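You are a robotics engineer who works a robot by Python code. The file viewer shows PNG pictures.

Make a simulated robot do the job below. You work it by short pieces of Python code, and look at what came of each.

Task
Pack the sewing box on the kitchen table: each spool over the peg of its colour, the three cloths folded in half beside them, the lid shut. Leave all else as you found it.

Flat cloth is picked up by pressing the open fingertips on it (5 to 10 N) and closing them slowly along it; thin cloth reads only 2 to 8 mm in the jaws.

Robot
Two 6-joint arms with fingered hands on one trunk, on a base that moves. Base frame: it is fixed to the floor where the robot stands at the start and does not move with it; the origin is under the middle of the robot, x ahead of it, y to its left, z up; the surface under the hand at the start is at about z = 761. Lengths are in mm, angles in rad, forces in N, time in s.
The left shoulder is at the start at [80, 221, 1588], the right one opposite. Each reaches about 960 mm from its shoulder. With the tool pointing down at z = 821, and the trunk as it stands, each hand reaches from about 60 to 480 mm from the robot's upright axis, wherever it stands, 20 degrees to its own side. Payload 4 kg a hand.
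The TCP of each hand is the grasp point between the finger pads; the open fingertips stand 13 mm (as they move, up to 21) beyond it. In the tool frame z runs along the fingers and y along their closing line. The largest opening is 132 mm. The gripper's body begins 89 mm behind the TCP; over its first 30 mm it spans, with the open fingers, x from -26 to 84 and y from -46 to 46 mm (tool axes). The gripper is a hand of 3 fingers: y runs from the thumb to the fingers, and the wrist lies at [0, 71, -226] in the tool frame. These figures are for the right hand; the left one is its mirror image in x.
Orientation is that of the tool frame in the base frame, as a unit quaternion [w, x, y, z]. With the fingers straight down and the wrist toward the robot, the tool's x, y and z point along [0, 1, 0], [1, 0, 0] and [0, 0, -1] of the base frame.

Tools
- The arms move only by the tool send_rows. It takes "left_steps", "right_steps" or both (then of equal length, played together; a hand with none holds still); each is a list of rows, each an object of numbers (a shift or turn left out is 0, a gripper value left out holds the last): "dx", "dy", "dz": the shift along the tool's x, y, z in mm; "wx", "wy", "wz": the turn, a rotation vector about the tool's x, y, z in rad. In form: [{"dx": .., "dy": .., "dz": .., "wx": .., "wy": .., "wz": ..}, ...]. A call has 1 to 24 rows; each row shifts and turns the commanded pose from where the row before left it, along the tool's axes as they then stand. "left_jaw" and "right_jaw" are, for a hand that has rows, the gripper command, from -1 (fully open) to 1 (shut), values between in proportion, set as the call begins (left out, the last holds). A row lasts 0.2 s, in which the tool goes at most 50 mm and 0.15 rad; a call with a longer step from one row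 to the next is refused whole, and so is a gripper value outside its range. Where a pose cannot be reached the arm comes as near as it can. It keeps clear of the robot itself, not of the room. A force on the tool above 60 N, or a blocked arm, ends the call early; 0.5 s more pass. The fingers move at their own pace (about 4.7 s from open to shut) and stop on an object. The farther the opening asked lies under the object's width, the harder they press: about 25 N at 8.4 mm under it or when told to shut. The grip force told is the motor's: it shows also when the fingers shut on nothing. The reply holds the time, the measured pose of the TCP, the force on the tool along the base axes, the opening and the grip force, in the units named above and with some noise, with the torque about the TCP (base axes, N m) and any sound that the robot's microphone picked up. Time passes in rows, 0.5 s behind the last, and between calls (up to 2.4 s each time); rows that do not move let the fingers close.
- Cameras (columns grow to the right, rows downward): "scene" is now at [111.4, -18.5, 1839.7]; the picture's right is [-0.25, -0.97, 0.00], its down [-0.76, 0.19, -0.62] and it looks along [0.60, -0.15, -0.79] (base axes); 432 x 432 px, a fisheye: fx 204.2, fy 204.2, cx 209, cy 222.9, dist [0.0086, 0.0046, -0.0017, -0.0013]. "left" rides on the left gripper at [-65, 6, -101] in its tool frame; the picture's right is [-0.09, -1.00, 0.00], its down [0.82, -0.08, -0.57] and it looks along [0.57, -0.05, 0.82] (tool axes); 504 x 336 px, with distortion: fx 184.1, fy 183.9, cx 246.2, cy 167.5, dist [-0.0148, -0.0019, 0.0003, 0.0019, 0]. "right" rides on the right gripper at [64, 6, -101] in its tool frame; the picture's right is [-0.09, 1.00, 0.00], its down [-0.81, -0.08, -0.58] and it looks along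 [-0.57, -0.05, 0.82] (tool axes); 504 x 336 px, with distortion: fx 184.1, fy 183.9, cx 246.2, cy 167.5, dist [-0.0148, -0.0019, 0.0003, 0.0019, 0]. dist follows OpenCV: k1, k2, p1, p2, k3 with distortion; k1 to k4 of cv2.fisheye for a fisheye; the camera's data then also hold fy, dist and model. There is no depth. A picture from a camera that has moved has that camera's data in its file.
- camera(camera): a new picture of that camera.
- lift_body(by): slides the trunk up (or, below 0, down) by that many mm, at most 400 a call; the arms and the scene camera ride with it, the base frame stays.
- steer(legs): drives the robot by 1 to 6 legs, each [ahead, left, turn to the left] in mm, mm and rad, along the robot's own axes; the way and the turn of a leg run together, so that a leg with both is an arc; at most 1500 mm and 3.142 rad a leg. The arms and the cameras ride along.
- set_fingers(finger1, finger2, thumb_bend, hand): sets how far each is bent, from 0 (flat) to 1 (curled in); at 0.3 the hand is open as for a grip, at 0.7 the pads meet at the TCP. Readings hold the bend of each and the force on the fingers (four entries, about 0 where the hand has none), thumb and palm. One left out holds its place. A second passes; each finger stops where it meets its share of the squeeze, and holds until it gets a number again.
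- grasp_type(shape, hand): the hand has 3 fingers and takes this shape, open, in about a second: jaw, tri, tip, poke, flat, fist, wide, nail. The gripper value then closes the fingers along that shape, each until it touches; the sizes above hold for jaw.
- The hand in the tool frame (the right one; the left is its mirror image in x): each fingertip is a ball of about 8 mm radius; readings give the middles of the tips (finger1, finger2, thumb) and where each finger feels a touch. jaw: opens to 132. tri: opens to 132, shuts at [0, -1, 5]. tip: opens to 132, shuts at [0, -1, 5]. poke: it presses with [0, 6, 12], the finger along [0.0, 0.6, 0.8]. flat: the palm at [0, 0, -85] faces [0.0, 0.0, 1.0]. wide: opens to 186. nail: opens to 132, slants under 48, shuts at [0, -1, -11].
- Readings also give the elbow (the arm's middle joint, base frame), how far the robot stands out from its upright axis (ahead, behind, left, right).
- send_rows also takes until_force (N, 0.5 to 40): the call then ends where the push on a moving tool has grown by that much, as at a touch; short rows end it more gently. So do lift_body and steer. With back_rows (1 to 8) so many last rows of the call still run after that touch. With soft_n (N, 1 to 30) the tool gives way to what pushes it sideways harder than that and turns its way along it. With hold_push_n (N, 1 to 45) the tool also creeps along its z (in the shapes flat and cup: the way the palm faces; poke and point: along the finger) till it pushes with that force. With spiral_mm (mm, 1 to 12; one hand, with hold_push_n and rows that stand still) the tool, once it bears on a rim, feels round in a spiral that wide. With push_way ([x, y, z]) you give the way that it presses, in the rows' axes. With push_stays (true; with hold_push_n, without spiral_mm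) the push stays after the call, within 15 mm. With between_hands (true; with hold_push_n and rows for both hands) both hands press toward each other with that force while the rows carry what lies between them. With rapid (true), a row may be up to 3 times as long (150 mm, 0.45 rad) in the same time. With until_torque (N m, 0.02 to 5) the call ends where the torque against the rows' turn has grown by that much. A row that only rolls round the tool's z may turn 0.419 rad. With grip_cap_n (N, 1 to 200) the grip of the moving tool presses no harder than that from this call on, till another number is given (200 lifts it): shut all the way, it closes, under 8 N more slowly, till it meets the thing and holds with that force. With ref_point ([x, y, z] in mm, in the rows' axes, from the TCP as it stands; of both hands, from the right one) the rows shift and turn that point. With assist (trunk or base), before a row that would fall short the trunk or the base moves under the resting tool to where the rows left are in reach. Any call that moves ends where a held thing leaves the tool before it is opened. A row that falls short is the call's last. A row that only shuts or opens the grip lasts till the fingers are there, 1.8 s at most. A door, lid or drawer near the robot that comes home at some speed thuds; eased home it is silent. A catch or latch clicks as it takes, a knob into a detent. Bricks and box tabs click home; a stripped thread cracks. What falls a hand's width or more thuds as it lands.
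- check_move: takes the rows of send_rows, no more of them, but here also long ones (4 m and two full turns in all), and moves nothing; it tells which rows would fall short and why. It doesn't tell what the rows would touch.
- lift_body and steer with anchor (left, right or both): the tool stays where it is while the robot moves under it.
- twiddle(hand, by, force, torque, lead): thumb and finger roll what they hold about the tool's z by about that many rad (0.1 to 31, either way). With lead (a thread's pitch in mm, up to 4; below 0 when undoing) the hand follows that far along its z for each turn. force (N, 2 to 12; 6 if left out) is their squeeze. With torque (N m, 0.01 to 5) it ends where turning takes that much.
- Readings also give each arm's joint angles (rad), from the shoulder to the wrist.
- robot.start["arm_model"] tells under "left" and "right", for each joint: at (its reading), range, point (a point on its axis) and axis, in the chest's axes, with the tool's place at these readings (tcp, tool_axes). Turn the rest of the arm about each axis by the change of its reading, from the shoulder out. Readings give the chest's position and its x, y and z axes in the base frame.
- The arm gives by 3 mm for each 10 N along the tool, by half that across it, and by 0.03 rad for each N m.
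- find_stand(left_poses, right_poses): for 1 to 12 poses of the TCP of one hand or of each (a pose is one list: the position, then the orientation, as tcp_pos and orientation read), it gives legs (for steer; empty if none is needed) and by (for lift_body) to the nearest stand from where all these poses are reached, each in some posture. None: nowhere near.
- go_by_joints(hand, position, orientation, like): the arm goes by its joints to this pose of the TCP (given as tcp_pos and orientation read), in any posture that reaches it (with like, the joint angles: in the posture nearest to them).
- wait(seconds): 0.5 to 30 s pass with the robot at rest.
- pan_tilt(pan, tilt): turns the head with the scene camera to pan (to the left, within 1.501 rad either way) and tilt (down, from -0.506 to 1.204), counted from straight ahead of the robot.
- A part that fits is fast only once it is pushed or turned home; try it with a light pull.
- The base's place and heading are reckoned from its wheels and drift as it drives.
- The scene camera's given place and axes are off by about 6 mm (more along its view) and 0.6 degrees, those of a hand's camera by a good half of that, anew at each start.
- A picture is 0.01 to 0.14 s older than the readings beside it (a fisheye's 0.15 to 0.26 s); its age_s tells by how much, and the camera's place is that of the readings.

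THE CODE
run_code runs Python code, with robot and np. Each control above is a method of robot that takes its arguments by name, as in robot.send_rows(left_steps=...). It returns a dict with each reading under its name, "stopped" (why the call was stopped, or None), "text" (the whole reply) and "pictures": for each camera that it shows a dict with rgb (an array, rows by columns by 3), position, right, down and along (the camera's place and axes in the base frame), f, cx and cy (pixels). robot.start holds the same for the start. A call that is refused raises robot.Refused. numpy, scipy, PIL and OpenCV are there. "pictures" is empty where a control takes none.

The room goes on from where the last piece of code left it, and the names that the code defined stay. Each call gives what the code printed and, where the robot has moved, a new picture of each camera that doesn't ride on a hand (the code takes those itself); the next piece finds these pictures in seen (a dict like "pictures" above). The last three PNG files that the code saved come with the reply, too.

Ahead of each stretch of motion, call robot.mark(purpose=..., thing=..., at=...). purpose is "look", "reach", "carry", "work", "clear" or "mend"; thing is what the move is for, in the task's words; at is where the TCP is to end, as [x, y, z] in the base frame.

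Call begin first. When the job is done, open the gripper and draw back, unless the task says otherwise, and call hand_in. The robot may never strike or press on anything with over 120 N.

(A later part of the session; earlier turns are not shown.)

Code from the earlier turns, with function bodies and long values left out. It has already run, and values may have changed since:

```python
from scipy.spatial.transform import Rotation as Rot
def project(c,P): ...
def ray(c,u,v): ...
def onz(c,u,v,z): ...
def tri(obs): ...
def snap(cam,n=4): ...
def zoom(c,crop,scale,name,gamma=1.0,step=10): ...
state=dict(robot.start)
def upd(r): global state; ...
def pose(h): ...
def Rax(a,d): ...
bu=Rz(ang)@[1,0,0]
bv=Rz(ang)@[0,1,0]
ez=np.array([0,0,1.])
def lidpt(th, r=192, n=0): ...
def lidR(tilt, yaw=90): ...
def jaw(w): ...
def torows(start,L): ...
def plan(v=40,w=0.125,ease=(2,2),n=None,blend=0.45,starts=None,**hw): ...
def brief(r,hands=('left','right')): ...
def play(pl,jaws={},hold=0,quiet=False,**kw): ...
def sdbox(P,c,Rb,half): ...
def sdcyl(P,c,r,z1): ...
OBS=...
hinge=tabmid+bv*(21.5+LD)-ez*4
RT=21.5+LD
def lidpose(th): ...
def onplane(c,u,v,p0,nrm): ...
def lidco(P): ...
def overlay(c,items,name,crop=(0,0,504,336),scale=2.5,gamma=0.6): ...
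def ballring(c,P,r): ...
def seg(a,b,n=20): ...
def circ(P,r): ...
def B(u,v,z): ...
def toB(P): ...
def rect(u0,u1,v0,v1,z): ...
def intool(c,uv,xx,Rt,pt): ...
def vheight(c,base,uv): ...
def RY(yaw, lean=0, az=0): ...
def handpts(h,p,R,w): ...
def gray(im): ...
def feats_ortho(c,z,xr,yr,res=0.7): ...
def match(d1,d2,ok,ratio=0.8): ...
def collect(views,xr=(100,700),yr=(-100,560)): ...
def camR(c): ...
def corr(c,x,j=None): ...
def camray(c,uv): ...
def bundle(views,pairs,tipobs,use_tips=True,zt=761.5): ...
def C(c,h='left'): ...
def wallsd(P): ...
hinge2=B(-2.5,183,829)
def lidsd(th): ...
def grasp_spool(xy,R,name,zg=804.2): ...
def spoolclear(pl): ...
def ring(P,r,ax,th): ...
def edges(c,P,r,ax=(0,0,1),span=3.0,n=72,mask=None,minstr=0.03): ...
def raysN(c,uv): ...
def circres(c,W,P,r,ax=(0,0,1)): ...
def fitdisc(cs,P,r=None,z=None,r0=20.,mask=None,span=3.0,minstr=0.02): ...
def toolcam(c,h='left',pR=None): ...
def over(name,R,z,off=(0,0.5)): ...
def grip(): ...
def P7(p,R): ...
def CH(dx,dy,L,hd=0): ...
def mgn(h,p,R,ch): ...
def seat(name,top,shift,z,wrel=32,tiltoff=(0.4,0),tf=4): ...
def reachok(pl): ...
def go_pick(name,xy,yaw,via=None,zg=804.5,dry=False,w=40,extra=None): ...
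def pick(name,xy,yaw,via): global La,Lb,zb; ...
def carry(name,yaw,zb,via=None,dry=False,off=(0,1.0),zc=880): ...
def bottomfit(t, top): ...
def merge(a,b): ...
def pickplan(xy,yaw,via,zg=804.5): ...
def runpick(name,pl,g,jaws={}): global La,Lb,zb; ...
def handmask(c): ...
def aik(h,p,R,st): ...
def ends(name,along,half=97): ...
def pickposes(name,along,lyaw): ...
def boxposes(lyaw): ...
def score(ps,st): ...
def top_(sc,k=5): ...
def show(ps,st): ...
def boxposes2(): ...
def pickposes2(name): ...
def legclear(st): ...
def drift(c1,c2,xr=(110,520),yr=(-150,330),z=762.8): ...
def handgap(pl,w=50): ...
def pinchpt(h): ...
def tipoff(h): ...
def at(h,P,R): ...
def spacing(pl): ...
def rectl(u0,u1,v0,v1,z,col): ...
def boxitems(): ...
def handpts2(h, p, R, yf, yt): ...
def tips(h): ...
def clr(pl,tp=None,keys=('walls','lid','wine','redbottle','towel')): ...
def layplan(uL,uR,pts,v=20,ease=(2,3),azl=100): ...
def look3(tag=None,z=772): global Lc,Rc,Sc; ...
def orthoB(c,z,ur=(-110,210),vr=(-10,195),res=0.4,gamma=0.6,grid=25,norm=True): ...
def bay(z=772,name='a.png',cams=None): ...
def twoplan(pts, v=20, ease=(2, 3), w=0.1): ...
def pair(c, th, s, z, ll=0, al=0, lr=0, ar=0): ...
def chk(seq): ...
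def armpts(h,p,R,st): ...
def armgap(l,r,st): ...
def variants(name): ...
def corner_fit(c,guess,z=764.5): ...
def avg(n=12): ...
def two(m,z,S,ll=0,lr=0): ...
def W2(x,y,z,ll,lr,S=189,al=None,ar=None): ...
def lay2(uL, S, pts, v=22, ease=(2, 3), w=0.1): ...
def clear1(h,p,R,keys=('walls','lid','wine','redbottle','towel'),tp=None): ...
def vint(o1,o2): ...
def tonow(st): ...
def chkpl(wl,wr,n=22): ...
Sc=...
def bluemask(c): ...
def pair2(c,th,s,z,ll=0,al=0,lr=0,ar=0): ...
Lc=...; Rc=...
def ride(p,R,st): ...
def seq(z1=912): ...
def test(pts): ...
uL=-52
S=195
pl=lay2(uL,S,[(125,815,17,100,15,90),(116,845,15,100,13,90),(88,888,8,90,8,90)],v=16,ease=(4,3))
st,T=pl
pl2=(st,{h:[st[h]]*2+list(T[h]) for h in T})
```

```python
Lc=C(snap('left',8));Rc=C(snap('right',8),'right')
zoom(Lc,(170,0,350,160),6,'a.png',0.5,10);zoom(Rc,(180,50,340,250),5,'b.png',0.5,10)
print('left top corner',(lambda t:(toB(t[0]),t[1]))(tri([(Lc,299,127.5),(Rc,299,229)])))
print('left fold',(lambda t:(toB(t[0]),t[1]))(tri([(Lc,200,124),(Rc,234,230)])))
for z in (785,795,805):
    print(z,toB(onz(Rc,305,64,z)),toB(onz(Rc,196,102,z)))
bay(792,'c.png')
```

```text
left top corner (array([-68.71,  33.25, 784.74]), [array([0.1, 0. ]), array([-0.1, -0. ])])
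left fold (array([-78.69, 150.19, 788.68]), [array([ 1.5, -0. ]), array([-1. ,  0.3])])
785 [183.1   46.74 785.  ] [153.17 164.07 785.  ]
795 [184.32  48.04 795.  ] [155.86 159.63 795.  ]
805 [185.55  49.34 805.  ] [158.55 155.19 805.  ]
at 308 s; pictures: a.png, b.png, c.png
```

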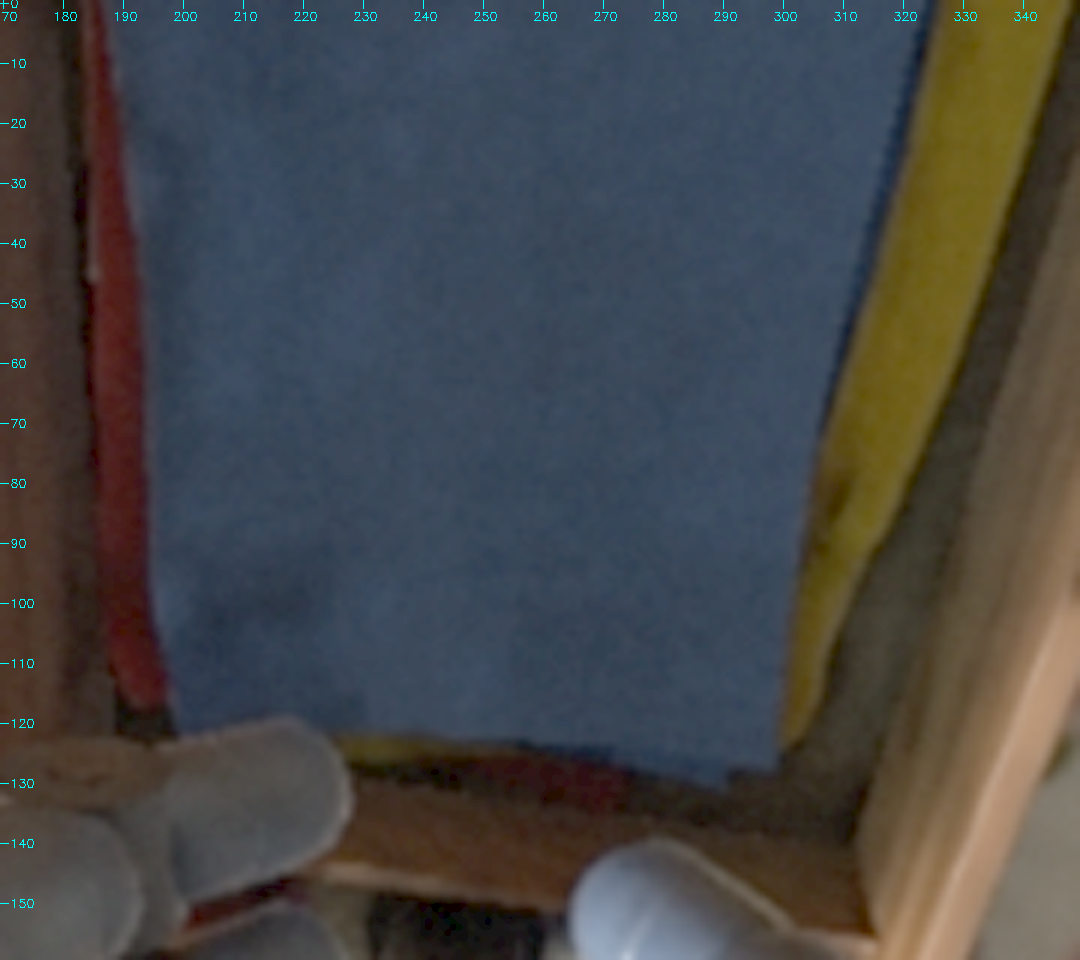

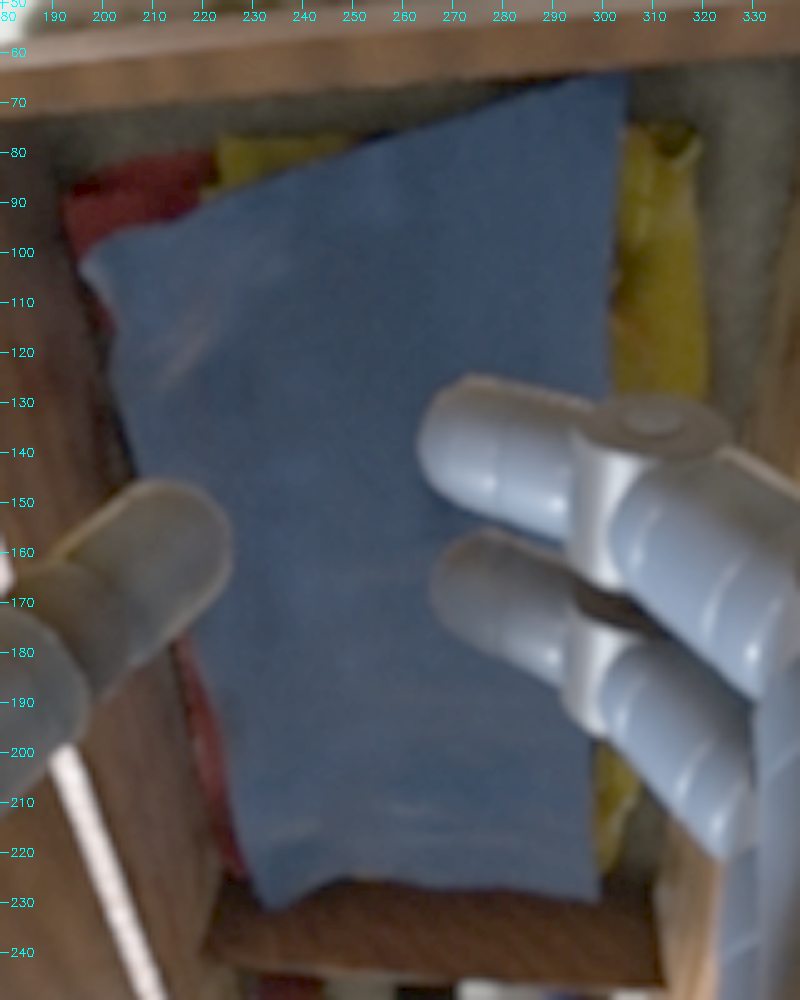

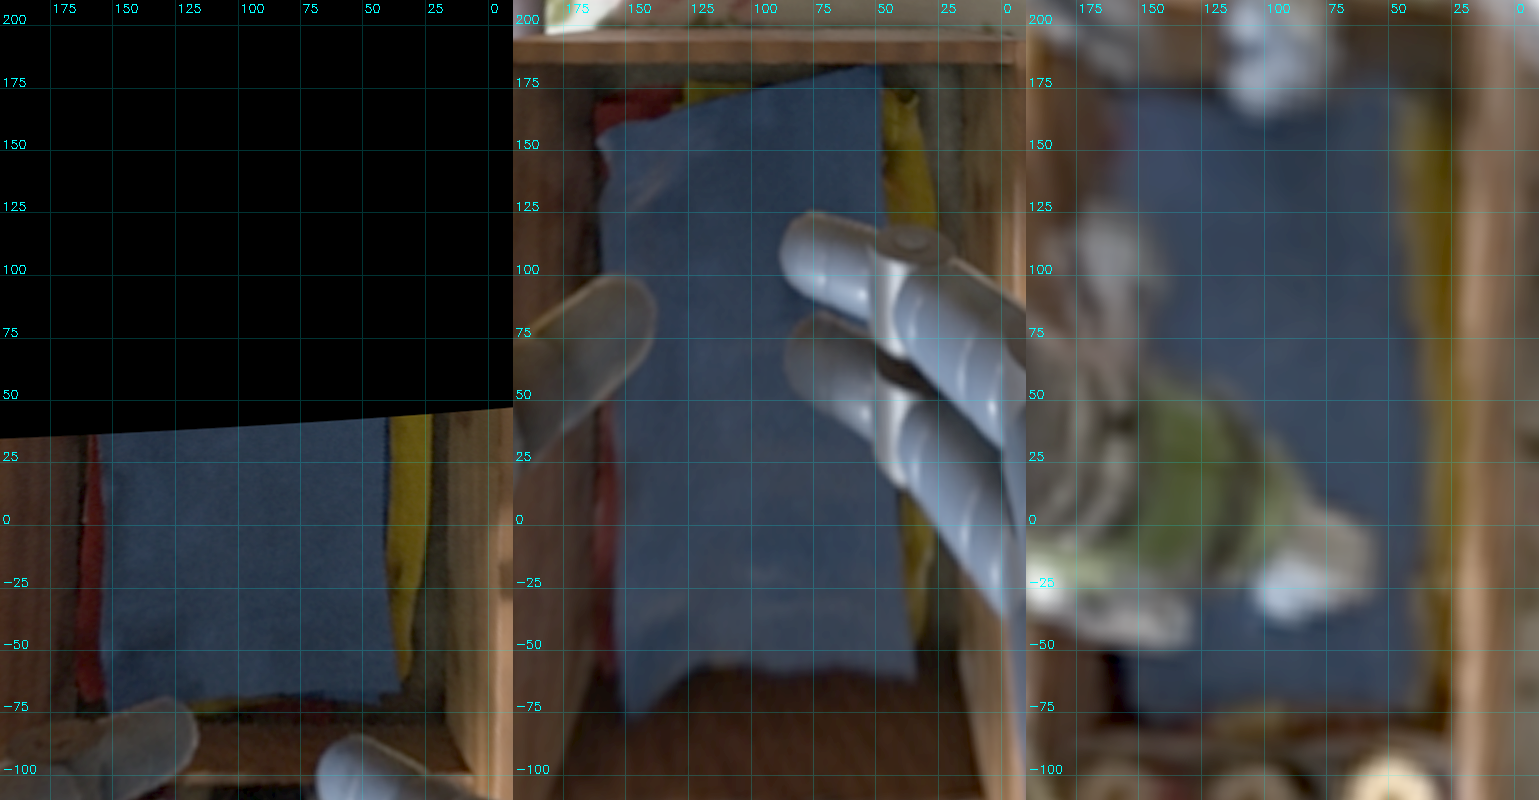

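```python
print(state['trunk travel left (down, up)'],'hinge',toB(hinge),'RT',RT)
for L in (170,120,60,0):
    st_=(-0.7,97.6,7.2,L)
    print(L,[round(float(aik('left',*lidpose(t),st_)[0]),2) for t in (105,100,90,75,60,45,30,15,6,0)])
for t in (105,100,90,60,30,6,0):
    p,R=lidpose(t);print(t,toB(p),toB(lidpt(t,RT,0)),toB(p+R@np.array([0,71,-226.])))
```

```text
[-671.0, 169.0] hinge [  0.  172.  833.5] RT 193.5
170 [-0.19, -0.18, -0.16, -0.09, -0.03, 0.01, 0.04, 0.11, 0.15, 0.19]
120 [-0.03, -0.02, 0.02, 0.09, 0.14, 0.16, 0.18, 0.24, 0.29, 0.33]
60 [0.15, 0.17, 0.21, 0.28, 0.32, 0.34, 0.35, 0.41, 0.47, 0.51]
0 [0.32, 0.34, 0.33, 0.46, 0.5, 0.51, 0.52, 0.56, 0.48, 0.26]
105 [   0.    217.32 1002.14] [   0.    222.08 1020.41] [ -23.33  196.88 1236.99]
100 [   0.    202.59 1005.54] [   0.    205.6  1024.06] [ -22.38  176.31 1239.9 ]
90 [  -0.    172.5  1008.47] [   0.  172. 1027.] [ -20.46  134.53 1241.4 ]
60 [ -0.    85.24 986.27] [   0.     75.25 1001.08] [ -14.61   -6.8  1204.05]
30 [  0.    20.25 923.42] [  0.     4.42 930.25] [  -8.65 -127.71 1108.22]
6 [  0.    -8.17 855.65] [  0.   -20.44 853.73] [  -6.68 -184.79 1013.39]
0 [  0.   -9.5 837. ] [  0.  -21.5 833.5] [  -6.19 -192.55  987.24]
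at 308 s; pictures: none, as the robot has not moved
```

```python
T={h:[(pose(h)[0]+ez*d,pose(h)[1]) for d in np.linspace(0,145,6)] for h in ('left','right')}
clr((None,T),keys=('lid',));clr((None,T),keys=('wine','redbottle','towel'))
robot.mark(purpose='reach',thing='lid',at=[float(x) for x in B(-3,205,1012)])
r=upd(robot.lift_body(by=145));brief(r,['left','right'])
print(state['trunk travel left (down, up)'])
look3()
zoom(Sc,(60,230,200,380),7,'c.png',0.7,10)
```

```text
left clear [69, 74, 80, 86, 92, 99]
right clear [55, 60, 66, 72, 83, 95]
left clear [252, 252, 252, 252, 253, 257]
right clear [56, 56, 56, 56, 60, 74]
t 310.4 stopped: None
  left p [259.2, 380.0, 1033.9] F [-0.1, -0.6, 0.4] T [0.12, -0.02, -0.01] w 24.8 grip 0.0 ff [0.1, 0.0, 0.0, 0.0, 0.1, 0.0] q [0.29, -0.41, 0.0, 2.278, 0.586, -1.977, 1.487]
  right p [451.9, 413.9, 1034.9] F [-0.7, 1.1, 0.1] T [-0.18, -0.11, -0.06] w 26.4 grip 0.0 ff [0.0, 0.0, 0.1, 0.0, 0.1, 0.0] q [-0.74, 0.494, 0.0, 1.182, 0.66, -1.127, 2.192]
[-816.0, 24.0]
at 310 s; pictures: scene, a.png, b.png, c.png
```

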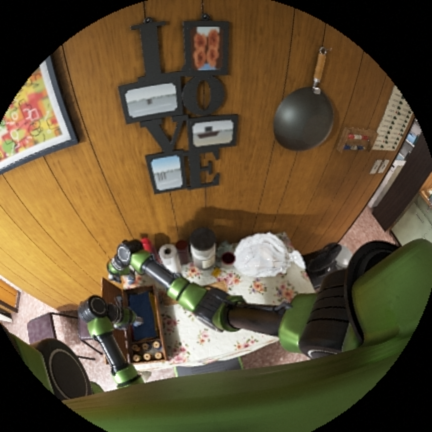

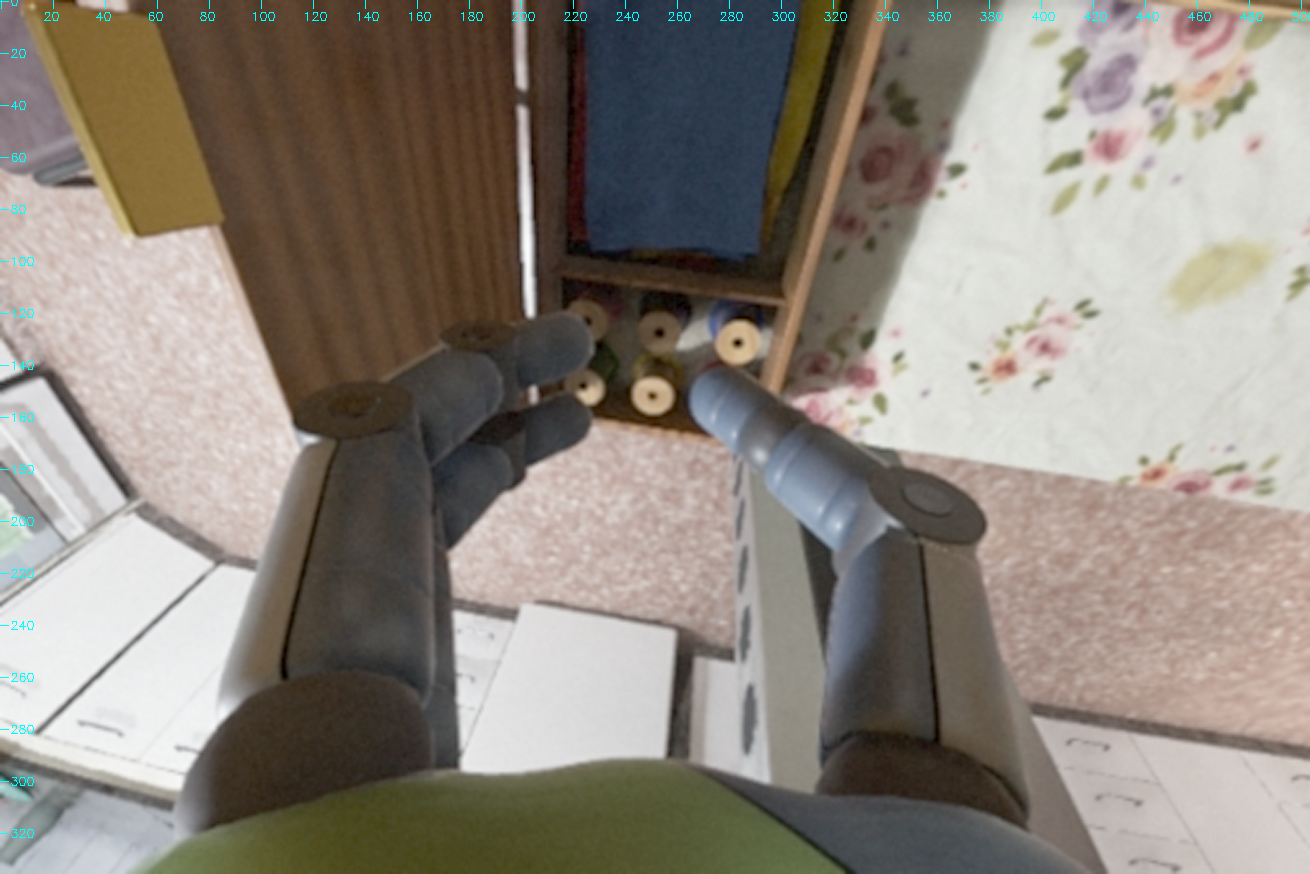

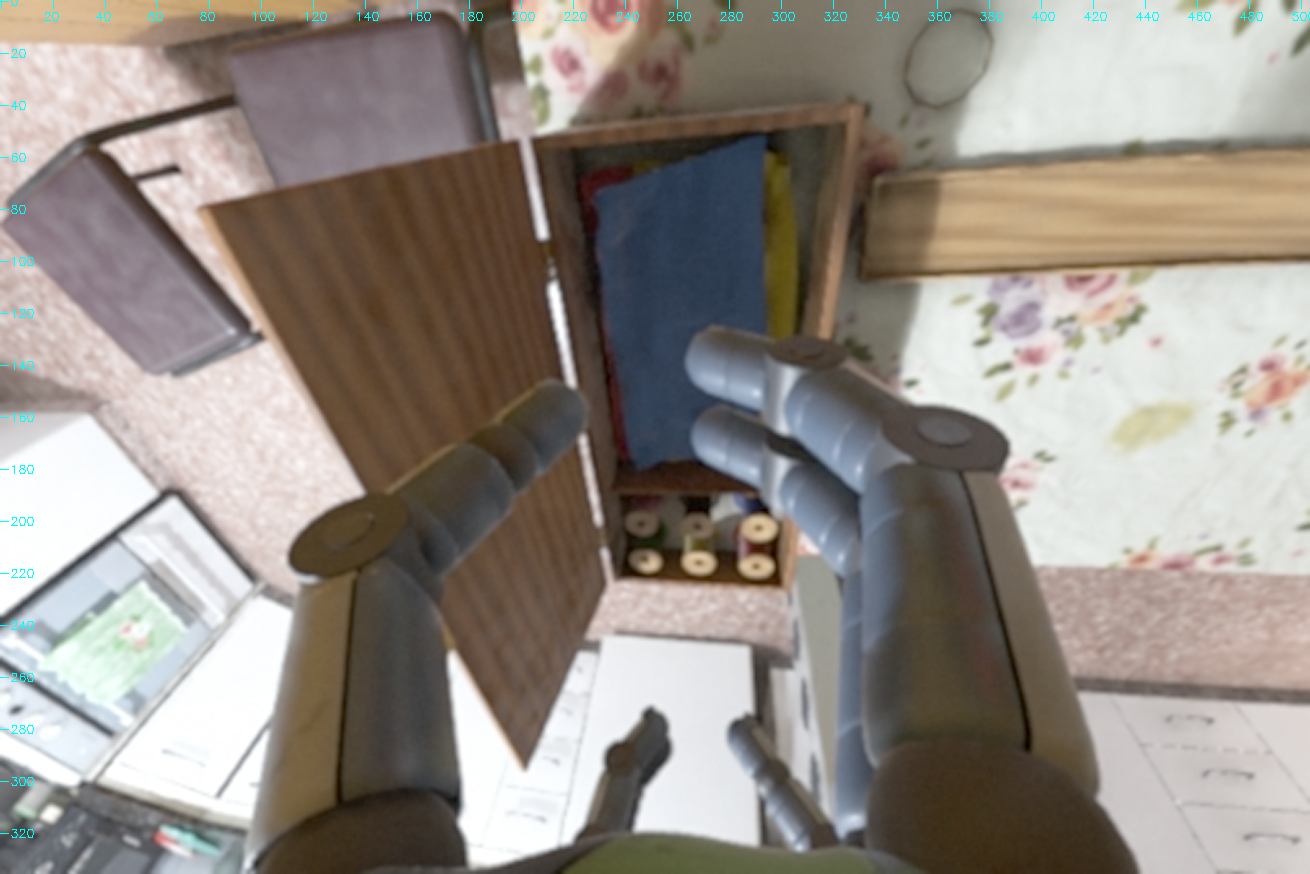

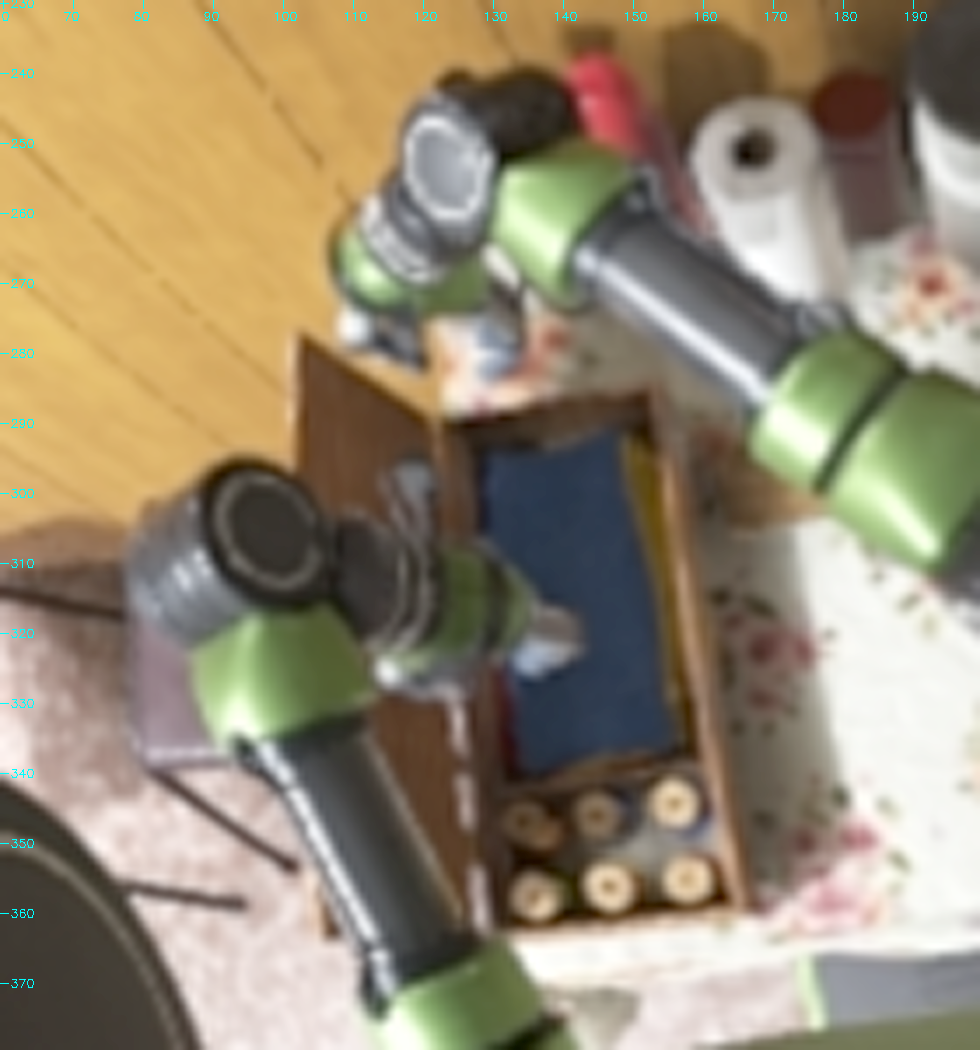

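```python
def onu(c,x,y,u):
    w=ray(c,x,y);o=c['position'];t=(u-toB(o)[0])/(w@bu);return toB(o+w*t)
print('rim',[toB(onz(Rc,*p,829)).round(1) for p in [(205,53),(331,39.5),(303,226),(236,223)]])
print('lid far top inner',onu(Rc,81,80,194),'outer',onu(Rc,76,79.5,194),'near top',onu(Rc,201.5,295,-199),'far bottom',onu(Rc,199,53,194),'near bottom',onu(Rc,233,226,-199))
print('tab near outer',onu(Lc,52,90,-27),'tab near base',onu(Lc,85,83,-27),'far base',onu(Lc,62,7,22),'far outer',onu(Lc,14,2,22))
print('scene far top',onu(Sc,102.5,277.5,194),'near top',onu(Sc,106,363.5,-199))
print(toB(tri([(Rc,78,79.5),(Sc,102.5,277.5)])[0]))
print('hinge2',toB(hinge2))
zoom(Lc,(0,0,130,170),6,'a.png',0.7,10);zoom(Rc,(60,30,340,310),4,'b.png',0.7,10)
```

```text
rim [array([195.9, 177.7, 829. ]), array([197.7,   3.8, 829. ]), array([-190.4,    5.2,  829. ]), array([-193.8,  177.9,  829. ])]
lid far top inner [194.   224.12 998.54] outer [194.   236.64 991.39] near top [-199.    217.4  1002.37] far bottom [194.   213.5  757.28] near bottom [-199.    185.61  835.27]
tab near outer [ -27.    221.07 1027.24] tab near base [ -27.    219.96 1001.33] far base [ 22.   234.58 984.25] far outer [  22.    244.3  1009.16]
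scene far top [ 194.    215.47 1001.13] near top [-199.    190.18 1065.3 ]
[ 193.93  215.5  1005.56]
hinge2 [ -2.5 183.  829. ]
at 310 s; pictures: a.png, b.png
```

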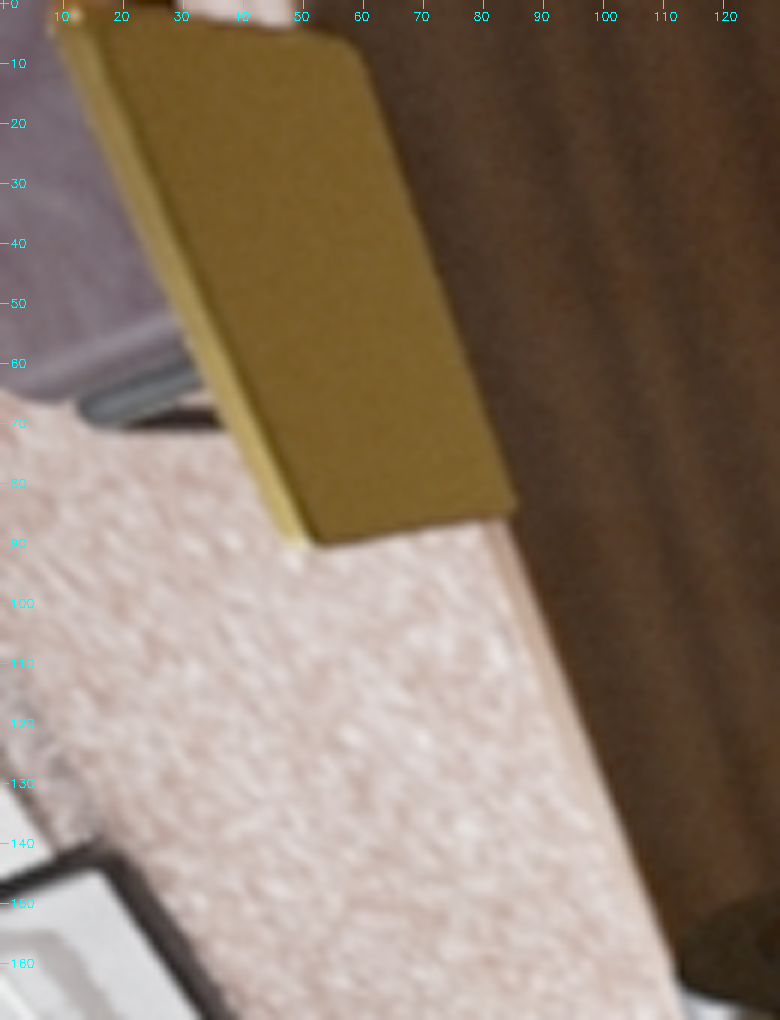

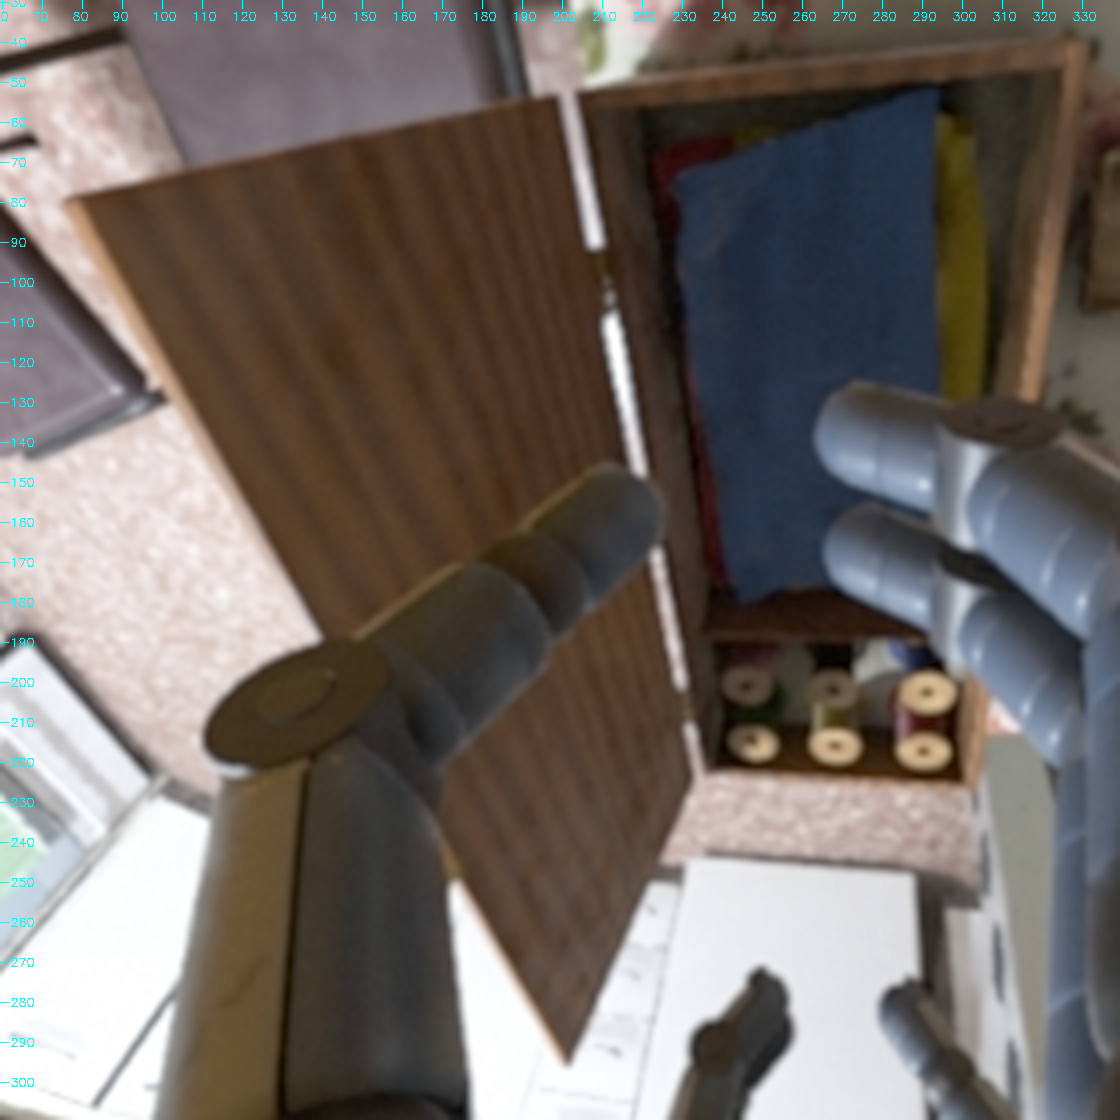

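```python
def planeof(c,a,b):
    n=np.cross(ray(c,*a),ray(c,*b));n/=np.linalg.norm(n);return n,n@c['position']
n1,d1=planeof(Rc,(80.5,80),(201.5,295));n2,d2=planeof(Lc,(86,86),(112,160))
for u in (-100,-3,100):
    P=np.linalg.solve(np.array([n1,n2,bu]),[d1,d2,bu@B(u,0,0)]);print('top inner edge',toB(P))
from scipy.optimize import least_squares
obs=np.array([(52.5,90.5),(86,84),(59.5,7),(14,1)])
def tabc(x):
    u0,v0,z0,th,Lt,W=x;er=-bv*np.cos(np.radians(th))+ez*np.sin(np.radians(th));c=B(u0,v0,z0)
    return np.array([c-bu*W/2,c-bu*W/2-er*Lt,c+bu*W/2-er*Lt,c+bu*W/2])
for W in (48,49,50):
    s=least_squares(lambda x:np.r_[(project(Lc,tabc(np.r_[x,W]))-obs).ravel(),(x[3]-102)*0.3],[-3,222,1027,102,24])
    print(W,s.x,s.fun.round(1))
```

```text
top inner edge [-100.    282.34  944.91]
top inner edge [  -3.    203.32 1016.26]
top inner edge [ 100.    119.4  1092.02]
48 [  -3.28  221.65 1026.33  101.26   23.72] [ 0.3 -0.4  0.6  0.2 -0.4 -0.3 -0.3  0.5 -0.2]
49 [  -3.57  224.76 1023.98  101.26   24.22] [ 0.3 -0.4  0.6  0.2 -0.4 -0.3 -0.3  0.5 -0.2]
50 [  -3.86  227.87 1021.63  101.26   24.71] [ 0.3 -0.4  0.6  0.2 -0.4 -0.3 -0.3  0.5 -0.2]
at 310 s; pictures: none, as the robot has not moved
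```

```python
HG=B(-3.3,181.6,829.7);RL=200.6;NL=3.1
def lax(th):
    t=np.radians(th);return -bv*np.cos(t)+ez*np.sin(t),bv*np.sin(t)+ez*np.cos(t)
def lp(th,d,n=0):
    er,en=lax(th);return HG+er*(RL-d)+en*(NL+n)
def lidobs(th):
    er,en=lax(th);Rl=np.array([bu,er,en]).T
    return lambda P:np.minimum(sdbox(P,HG+er*90+en*NL,Rl,np.array([196.5,88.6,3.2])),sdbox(P,lp(th,11),Rl,np.array([24.5,11,2.3])))
def lR(th): return lidR(np.interp(th,[0,30,60,90,101.3],[22,35,52,68,73]),np.interp(th,[0,30,101.3],[94,95,99]))
def lpose(th,d=None,n=0):
    R=lR(th);d=np.interp(th,[0,6,25,60,101.3],[11,11,14,15,16]) if d is None else d
    return lp(th,d,n)-R@np.array([0,0,4.5]),R
SL=(-0.7,97.6,7.2,25)
for th in (101.3,90,75,60,45,30,15,6,0):
    p,R=lpose(th);P,rr=handpts2('left',p,R,16,-16);er,en=lax(th);dd=lidobs(th)(P)-rr
    print(th,'reach %.2f'%aik('left',p,R,SL)[0],'gaps f1,f2,thumb',dd[[0,5,10]].round(1),'inside edge',(RL-(P[[0,5,10]]-HG)@er).round(1),'other',np.delete(dd,[0,5,10]).min().round(1),'walls',(OBS['walls'](P)-rr).min().round(1),'table',(OBS['table'](P)-rr).min().round(1),'tray',(OBS['spools'](P)-rr).min().round(1))
print(state['left_fingertips'],state['left_shape'],state['right_shape'])
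```

```text
101.3 reach 0.04 gaps f1,f2,thumb [2.2 5.5 3. ] inside edge [ 9.8  8.1 23.1] other 8.3 walls 171.7 table 237.0 tray 321.1
90 reach 0.12 gaps f1,f2,thumb [2.9 6.2 3.7] inside edge [10.9  9.6 21.2] other 10.0 walls 173.2 table 240.1 tray 300.8
75 reach 0.25 gaps f1,f2,thumb [3.6 6.7 4.6] inside edge [12.1 11.3 19. ] other 12.0 walls 173.6 table 232.9 tray 268.4
60 reach 0.34 gaps f1,f2,thumb [4.1 6.9 5.5] inside edge [13.5 13.1 16.7] other 14.1 walls 161.3 table 213.6 tray 231.8
45 reach 0.38 gaps f1,f2,thumb [4.4 6.8 5.6] inside edge [14.7 14.6 14.5] other 15.3 walls 120.4 table 183.2 tray 191.7
30 reach 0.42 gaps f1,f2,thumb [4.5 6.6 5.5] inside edge [15.9 16.1 12.3] other 13.8 walls 77.0 table 143.8 tray 149.1
15 reach 0.50 gaps f1,f2,thumb [4.2 6.  5.1] inside edge [16.4 16.9  8.2] other 12.8 walls 32.5 table 92.7 tray 105.7
6 reach 0.53 gaps f1,f2,thumb [3.8 5.5 4.7] inside edge [16.3 16.8  5.4] other 12.9 walls 10.0 table 59.4 tray 82.7
0 reach 0.45 gaps f1,f2,thumb [3.5 4.9 4.3] inside edge [17.1 17.8  4.6] other 12.5 walls 7.4 table 36.7 tray 71.2
[[-11.1, 21.5, 5.9], [12.1, 20.2, 6.2], [-0.2, -21.8, 3.5]] jaw jaw
at 310 s; pictures: none, as the robot has not moved
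```

```python
def lR(th): return lidR(np.interp(th,[0,30,60,90,101.3],[22,35,51,64,68]),np.interp(th,[0,30,101.3],[94,95,101]))
def lpose(th,d=None,n=0):
    R=lR(th);d=np.interp(th,[0,6,25,60,101.3],[13,13.5,15,16,17]) if d is None else d
    return lp(th,d,n)-R@np.array([0,0,4.5]),R
for th in (101.3,90,60,30,6,0):
    p,R=lpose(th);P,rr=handpts2('left',p,R,15,-15);er,en=lax(th);dd=lidobs(th)(P)-rr
    print(th,'reach %.2f'%aik('left',p,R,SL)[0],'gaps',dd[[0,5,10]].round(1),'inside',(RL-(P[[0,5,10]]-HG)@er).round(1),'other',np.delete(dd,[0,5,10]).min().round(1),'walls',(OBS['walls'](P)-rr).min().round(1))
OBS['lid']=lidobs(101.3)
wl=[(B(-22,160,1056),lidR(72,98)),lpose(101.3,-22,-3),lpose(101.3)]
wr=[(np.array([455,250,1040.]),RY(-100,4,90)),(np.array([425,30,1035.]),RY(-125)),(np.array([400,-130,1030.]),RY(-145))]
plL=plan(left=wl,v=22,w=0.1,ease=(2,5),blend=0.45)
plR=plan(right=wr,v=42,w=0.12,ease=(3,3),blend=0.45)
print(len(plL[1]['left']),len(plR[1]['right']))
clr(plL,(29,-29),keys=('lid',));clr(plR,keys=('lid','wine','redbottle','towel','jar','bag'))
print([round(float(aik('left',*a,SL)[0]),2) for a in plL[1]['left']]);print([round(float(aik('right',*a,SL)[0]),2) for a in plR[1]['right']])
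```

```text
101.3 reach 0.13 gaps [0.4 4.2 1.4] inside [10.6  8.1 24.7] other 5.2 walls 170.0
90 reach 0.19 gaps [1.3 5.1 2.3] inside [11.6  9.8 22.8] other 7.1 walls 171.6
60 reach 0.35 gaps [2.9 6.  4.3] inside [14.4 13.9 17.8] other 12.4 walls 160.9
30 reach 0.42 gaps [3.5 5.6 4.5] inside [16.9 17.  13.3] other 12.8 walls 77.4
6 reach 0.53 gaps [2.6 4.  3.7] inside [18.5 19.   8.3] other 10.6 walls 8.1
0 reach 0.46 gaps [2.2 3.6 3.4] inside [18.8 19.4  6.9] other 10.3 walls 5.1
12 17
left clear [88, 77, 63, 49, 36, 27, 24, 22, 15, 12, 11, 11]
right clear [75, 82, 96, 122, 123, 127, 132, 142, 158, 166, 165, 169, 153, 141, 135, 130, 129]
[0.02, 0.01, 0.01, 0.0, -0.0, -0.0, 0.0, 0.02, 0.06, 0.09, 0.12, 0.13]
[0.78, 0.74, 0.69, 0.63, 0.59, 0.55, 0.52, 0.5, 0.49, 0.49, 0.5, 0.53, 0.52, 0.4, 0.3, 0.24, 0.25]
at 310 s; pictures: none, as the robot has not moved
```

```python
def lR(th):
    R=lidR(np.interp(th,[0,30,60,90,101.3],[22,35,52,66,70]),np.interp(th,[0,30,101.3],[94,95,96]))
    a=np.interp(th,[0,45,101.3],[0,0,12]);er,en=lax(th)
    c=[Rax(en,s*a)@R for s in (1,-1)]
    return max(c,key=lambda M:M[:,2]@bu)
for th in (101.3,90,75,60,30,6,0):
    p,R=lpose(th);P,rr=handpts2('left',p,R,15,-15);er,en=lax(th);dd=lidobs(th)(P)-rr
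    print(th,'reach %.2f'%aik('left',p,R,SL)[0],'gaps',dd[[0,5,10]].round(1),'inside',(RL-(P[[0,5,10]]-HG)@er).round(1),'other',np.delete(dd,[0,5,10]).min().round(1),'walls',(OBS['walls'](P)-rr).min().round(1))
Ra=Rot.from_matrix(pose('left')[1]);Rb=Rot.from_matrix(lR(101.3));Rm=(Rot.from_rotvec((Rb*Ra.inv()).as_rotvec()*0.75)*Ra).as_matrix()
wl=[(B(-24,160,1054),Rm),lpose(101.3,-22,-3),lpose(101.3)]
plL=plan(left=wl,v=18,w=0.1,ease=(2,6),blend=0.45)
clr(plL,(29,-29),keys=('lid',))
print([round(float(aik('left',*a,SL)[0]),2) for a in plL[1]['left']])
plA=merge(plL,plR);print(len(plL[1]['left']),reachok(plA),[int(armgap(a,b,SL)) for a,b in zip(plA[1]['left'],plA[1]['right'])])
```

```text
101.3 reach 0.24 gaps [1.6 3.8 1.8] inside [13.3  7.  23.8] other 4.9 walls 170.8
90 reach 0.21 gaps [2.4 4.7 2.6] inside [13.9  9.  22. ] other 7.6 walls 172.3
75 reach 0.37 gaps [3.1 5.3 3.5] inside [14.6 11.3 19.8] other 10.5 walls 172.8
60 reach 0.39 gaps [3.4 5.7 4.5] inside [15.3 13.7 17.5] other 13.1 walls 161.4
30 reach 0.42 gaps [3.5 5.6 4.5] inside [16.9 17.  13.3] other 12.8 walls 77.4
6 reach 0.53 gaps [2.6 4.  3.7] inside [18.5 19.   8.3] other 10.6 walls 8.1
0 reach 0.46 gaps [2.2 3.6 3.4] inside [18.8 19.4  6.9] other 10.3 walls 5.1
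left clear [89, 80, 69, 59, 47, 36, 27, 20, 20, 21, 16, 13, 12, 13, 13]
[0.03, 0.04, 0.05, 0.07, 0.08, 0.1, 0.11, 0.11, 0.12, 0.13, 0.17, 0.19, 0.22, 0.23, 0.24]
15 True [68, 68, 79, 107, 143, 184, 220, 259, 276, 280, 282, 279, 271, 259, 248, 241, 238]
at 310 s; pictures: scene
```

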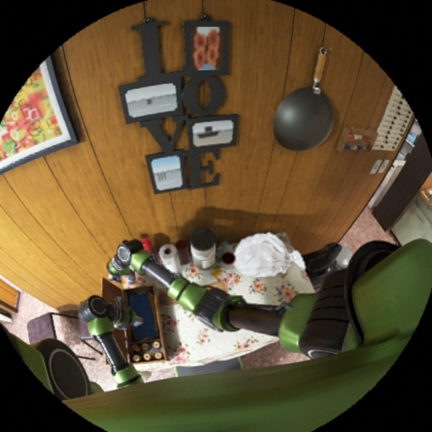

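```python
clr(plR,(74,-75),keys=('lid','wine','redbottle','towel','jar','bag'))
robot.mark(purpose='reach',thing='lid',at=[float(x) for x in lpose(101.3)[0]])
r=play(plA,jaws={'left':jaw(42),'right':-1})
look3()
P=np.array([project(Lc,q)[0] for q in [lp(101.3,0,-2.3)-bu*24,lp(101.3,24,-2.3)-bu*24,lp(101.3,24,-2.3)+bu*24,lp(101.3,0,-2.3)+bu*24]]);print(P)
zoom(Sc,(60,230,200,380),7,'c.png',0.7,10)
```

```text
right clear [61, 78, 96, 120, 130, 135, 122, 118, 124, 139, 144, 138, 141, 153, 141, 131, 126]
t 314.9 stopped: None
  left p [290.8, 521.6, 1014.6] F [-0.2, -0.1, 0.5] T [0.04, -0.07, -0.01] w 40.6 grip 0.1 ff [0.0, 0.0, 0.1, 0.0, 0.0, 0.0] q [0.625, -0.328, 0.0, 2.152, 0.45, -1.768, 1.147]
  right p [398.5, -130.9, 1032.2] F [-0.1, 1.0, -0.2] T [-0.17, 0.0, -0.02] w 131.8 grip 0.1 ff [0.0, 0.0, 0.1, 0.0, 0.0, 0.0] q [0.37, -0.353, 0.0, 2.211, 0.513, -1.379, 2.311]
  TEXT: ["left joints allow a turn about the tool's z of: [0.349, -0.524]", "right joints allow a turn about the tool's z of: [0.524, -0.873]"]
  err left [0.1  0.32 1.32] [ 0.18 -0.14  0.18]
  err right [-1.5 -0.9  2.2] [-0.31 -0.1  -0.18]
[[226.76 189.18]
 [243.95 179.01]
 [264.61 118.42]
 [248.4  118.35]]
at 315 s; pictures: scene, a.png, b.png, c.png
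```

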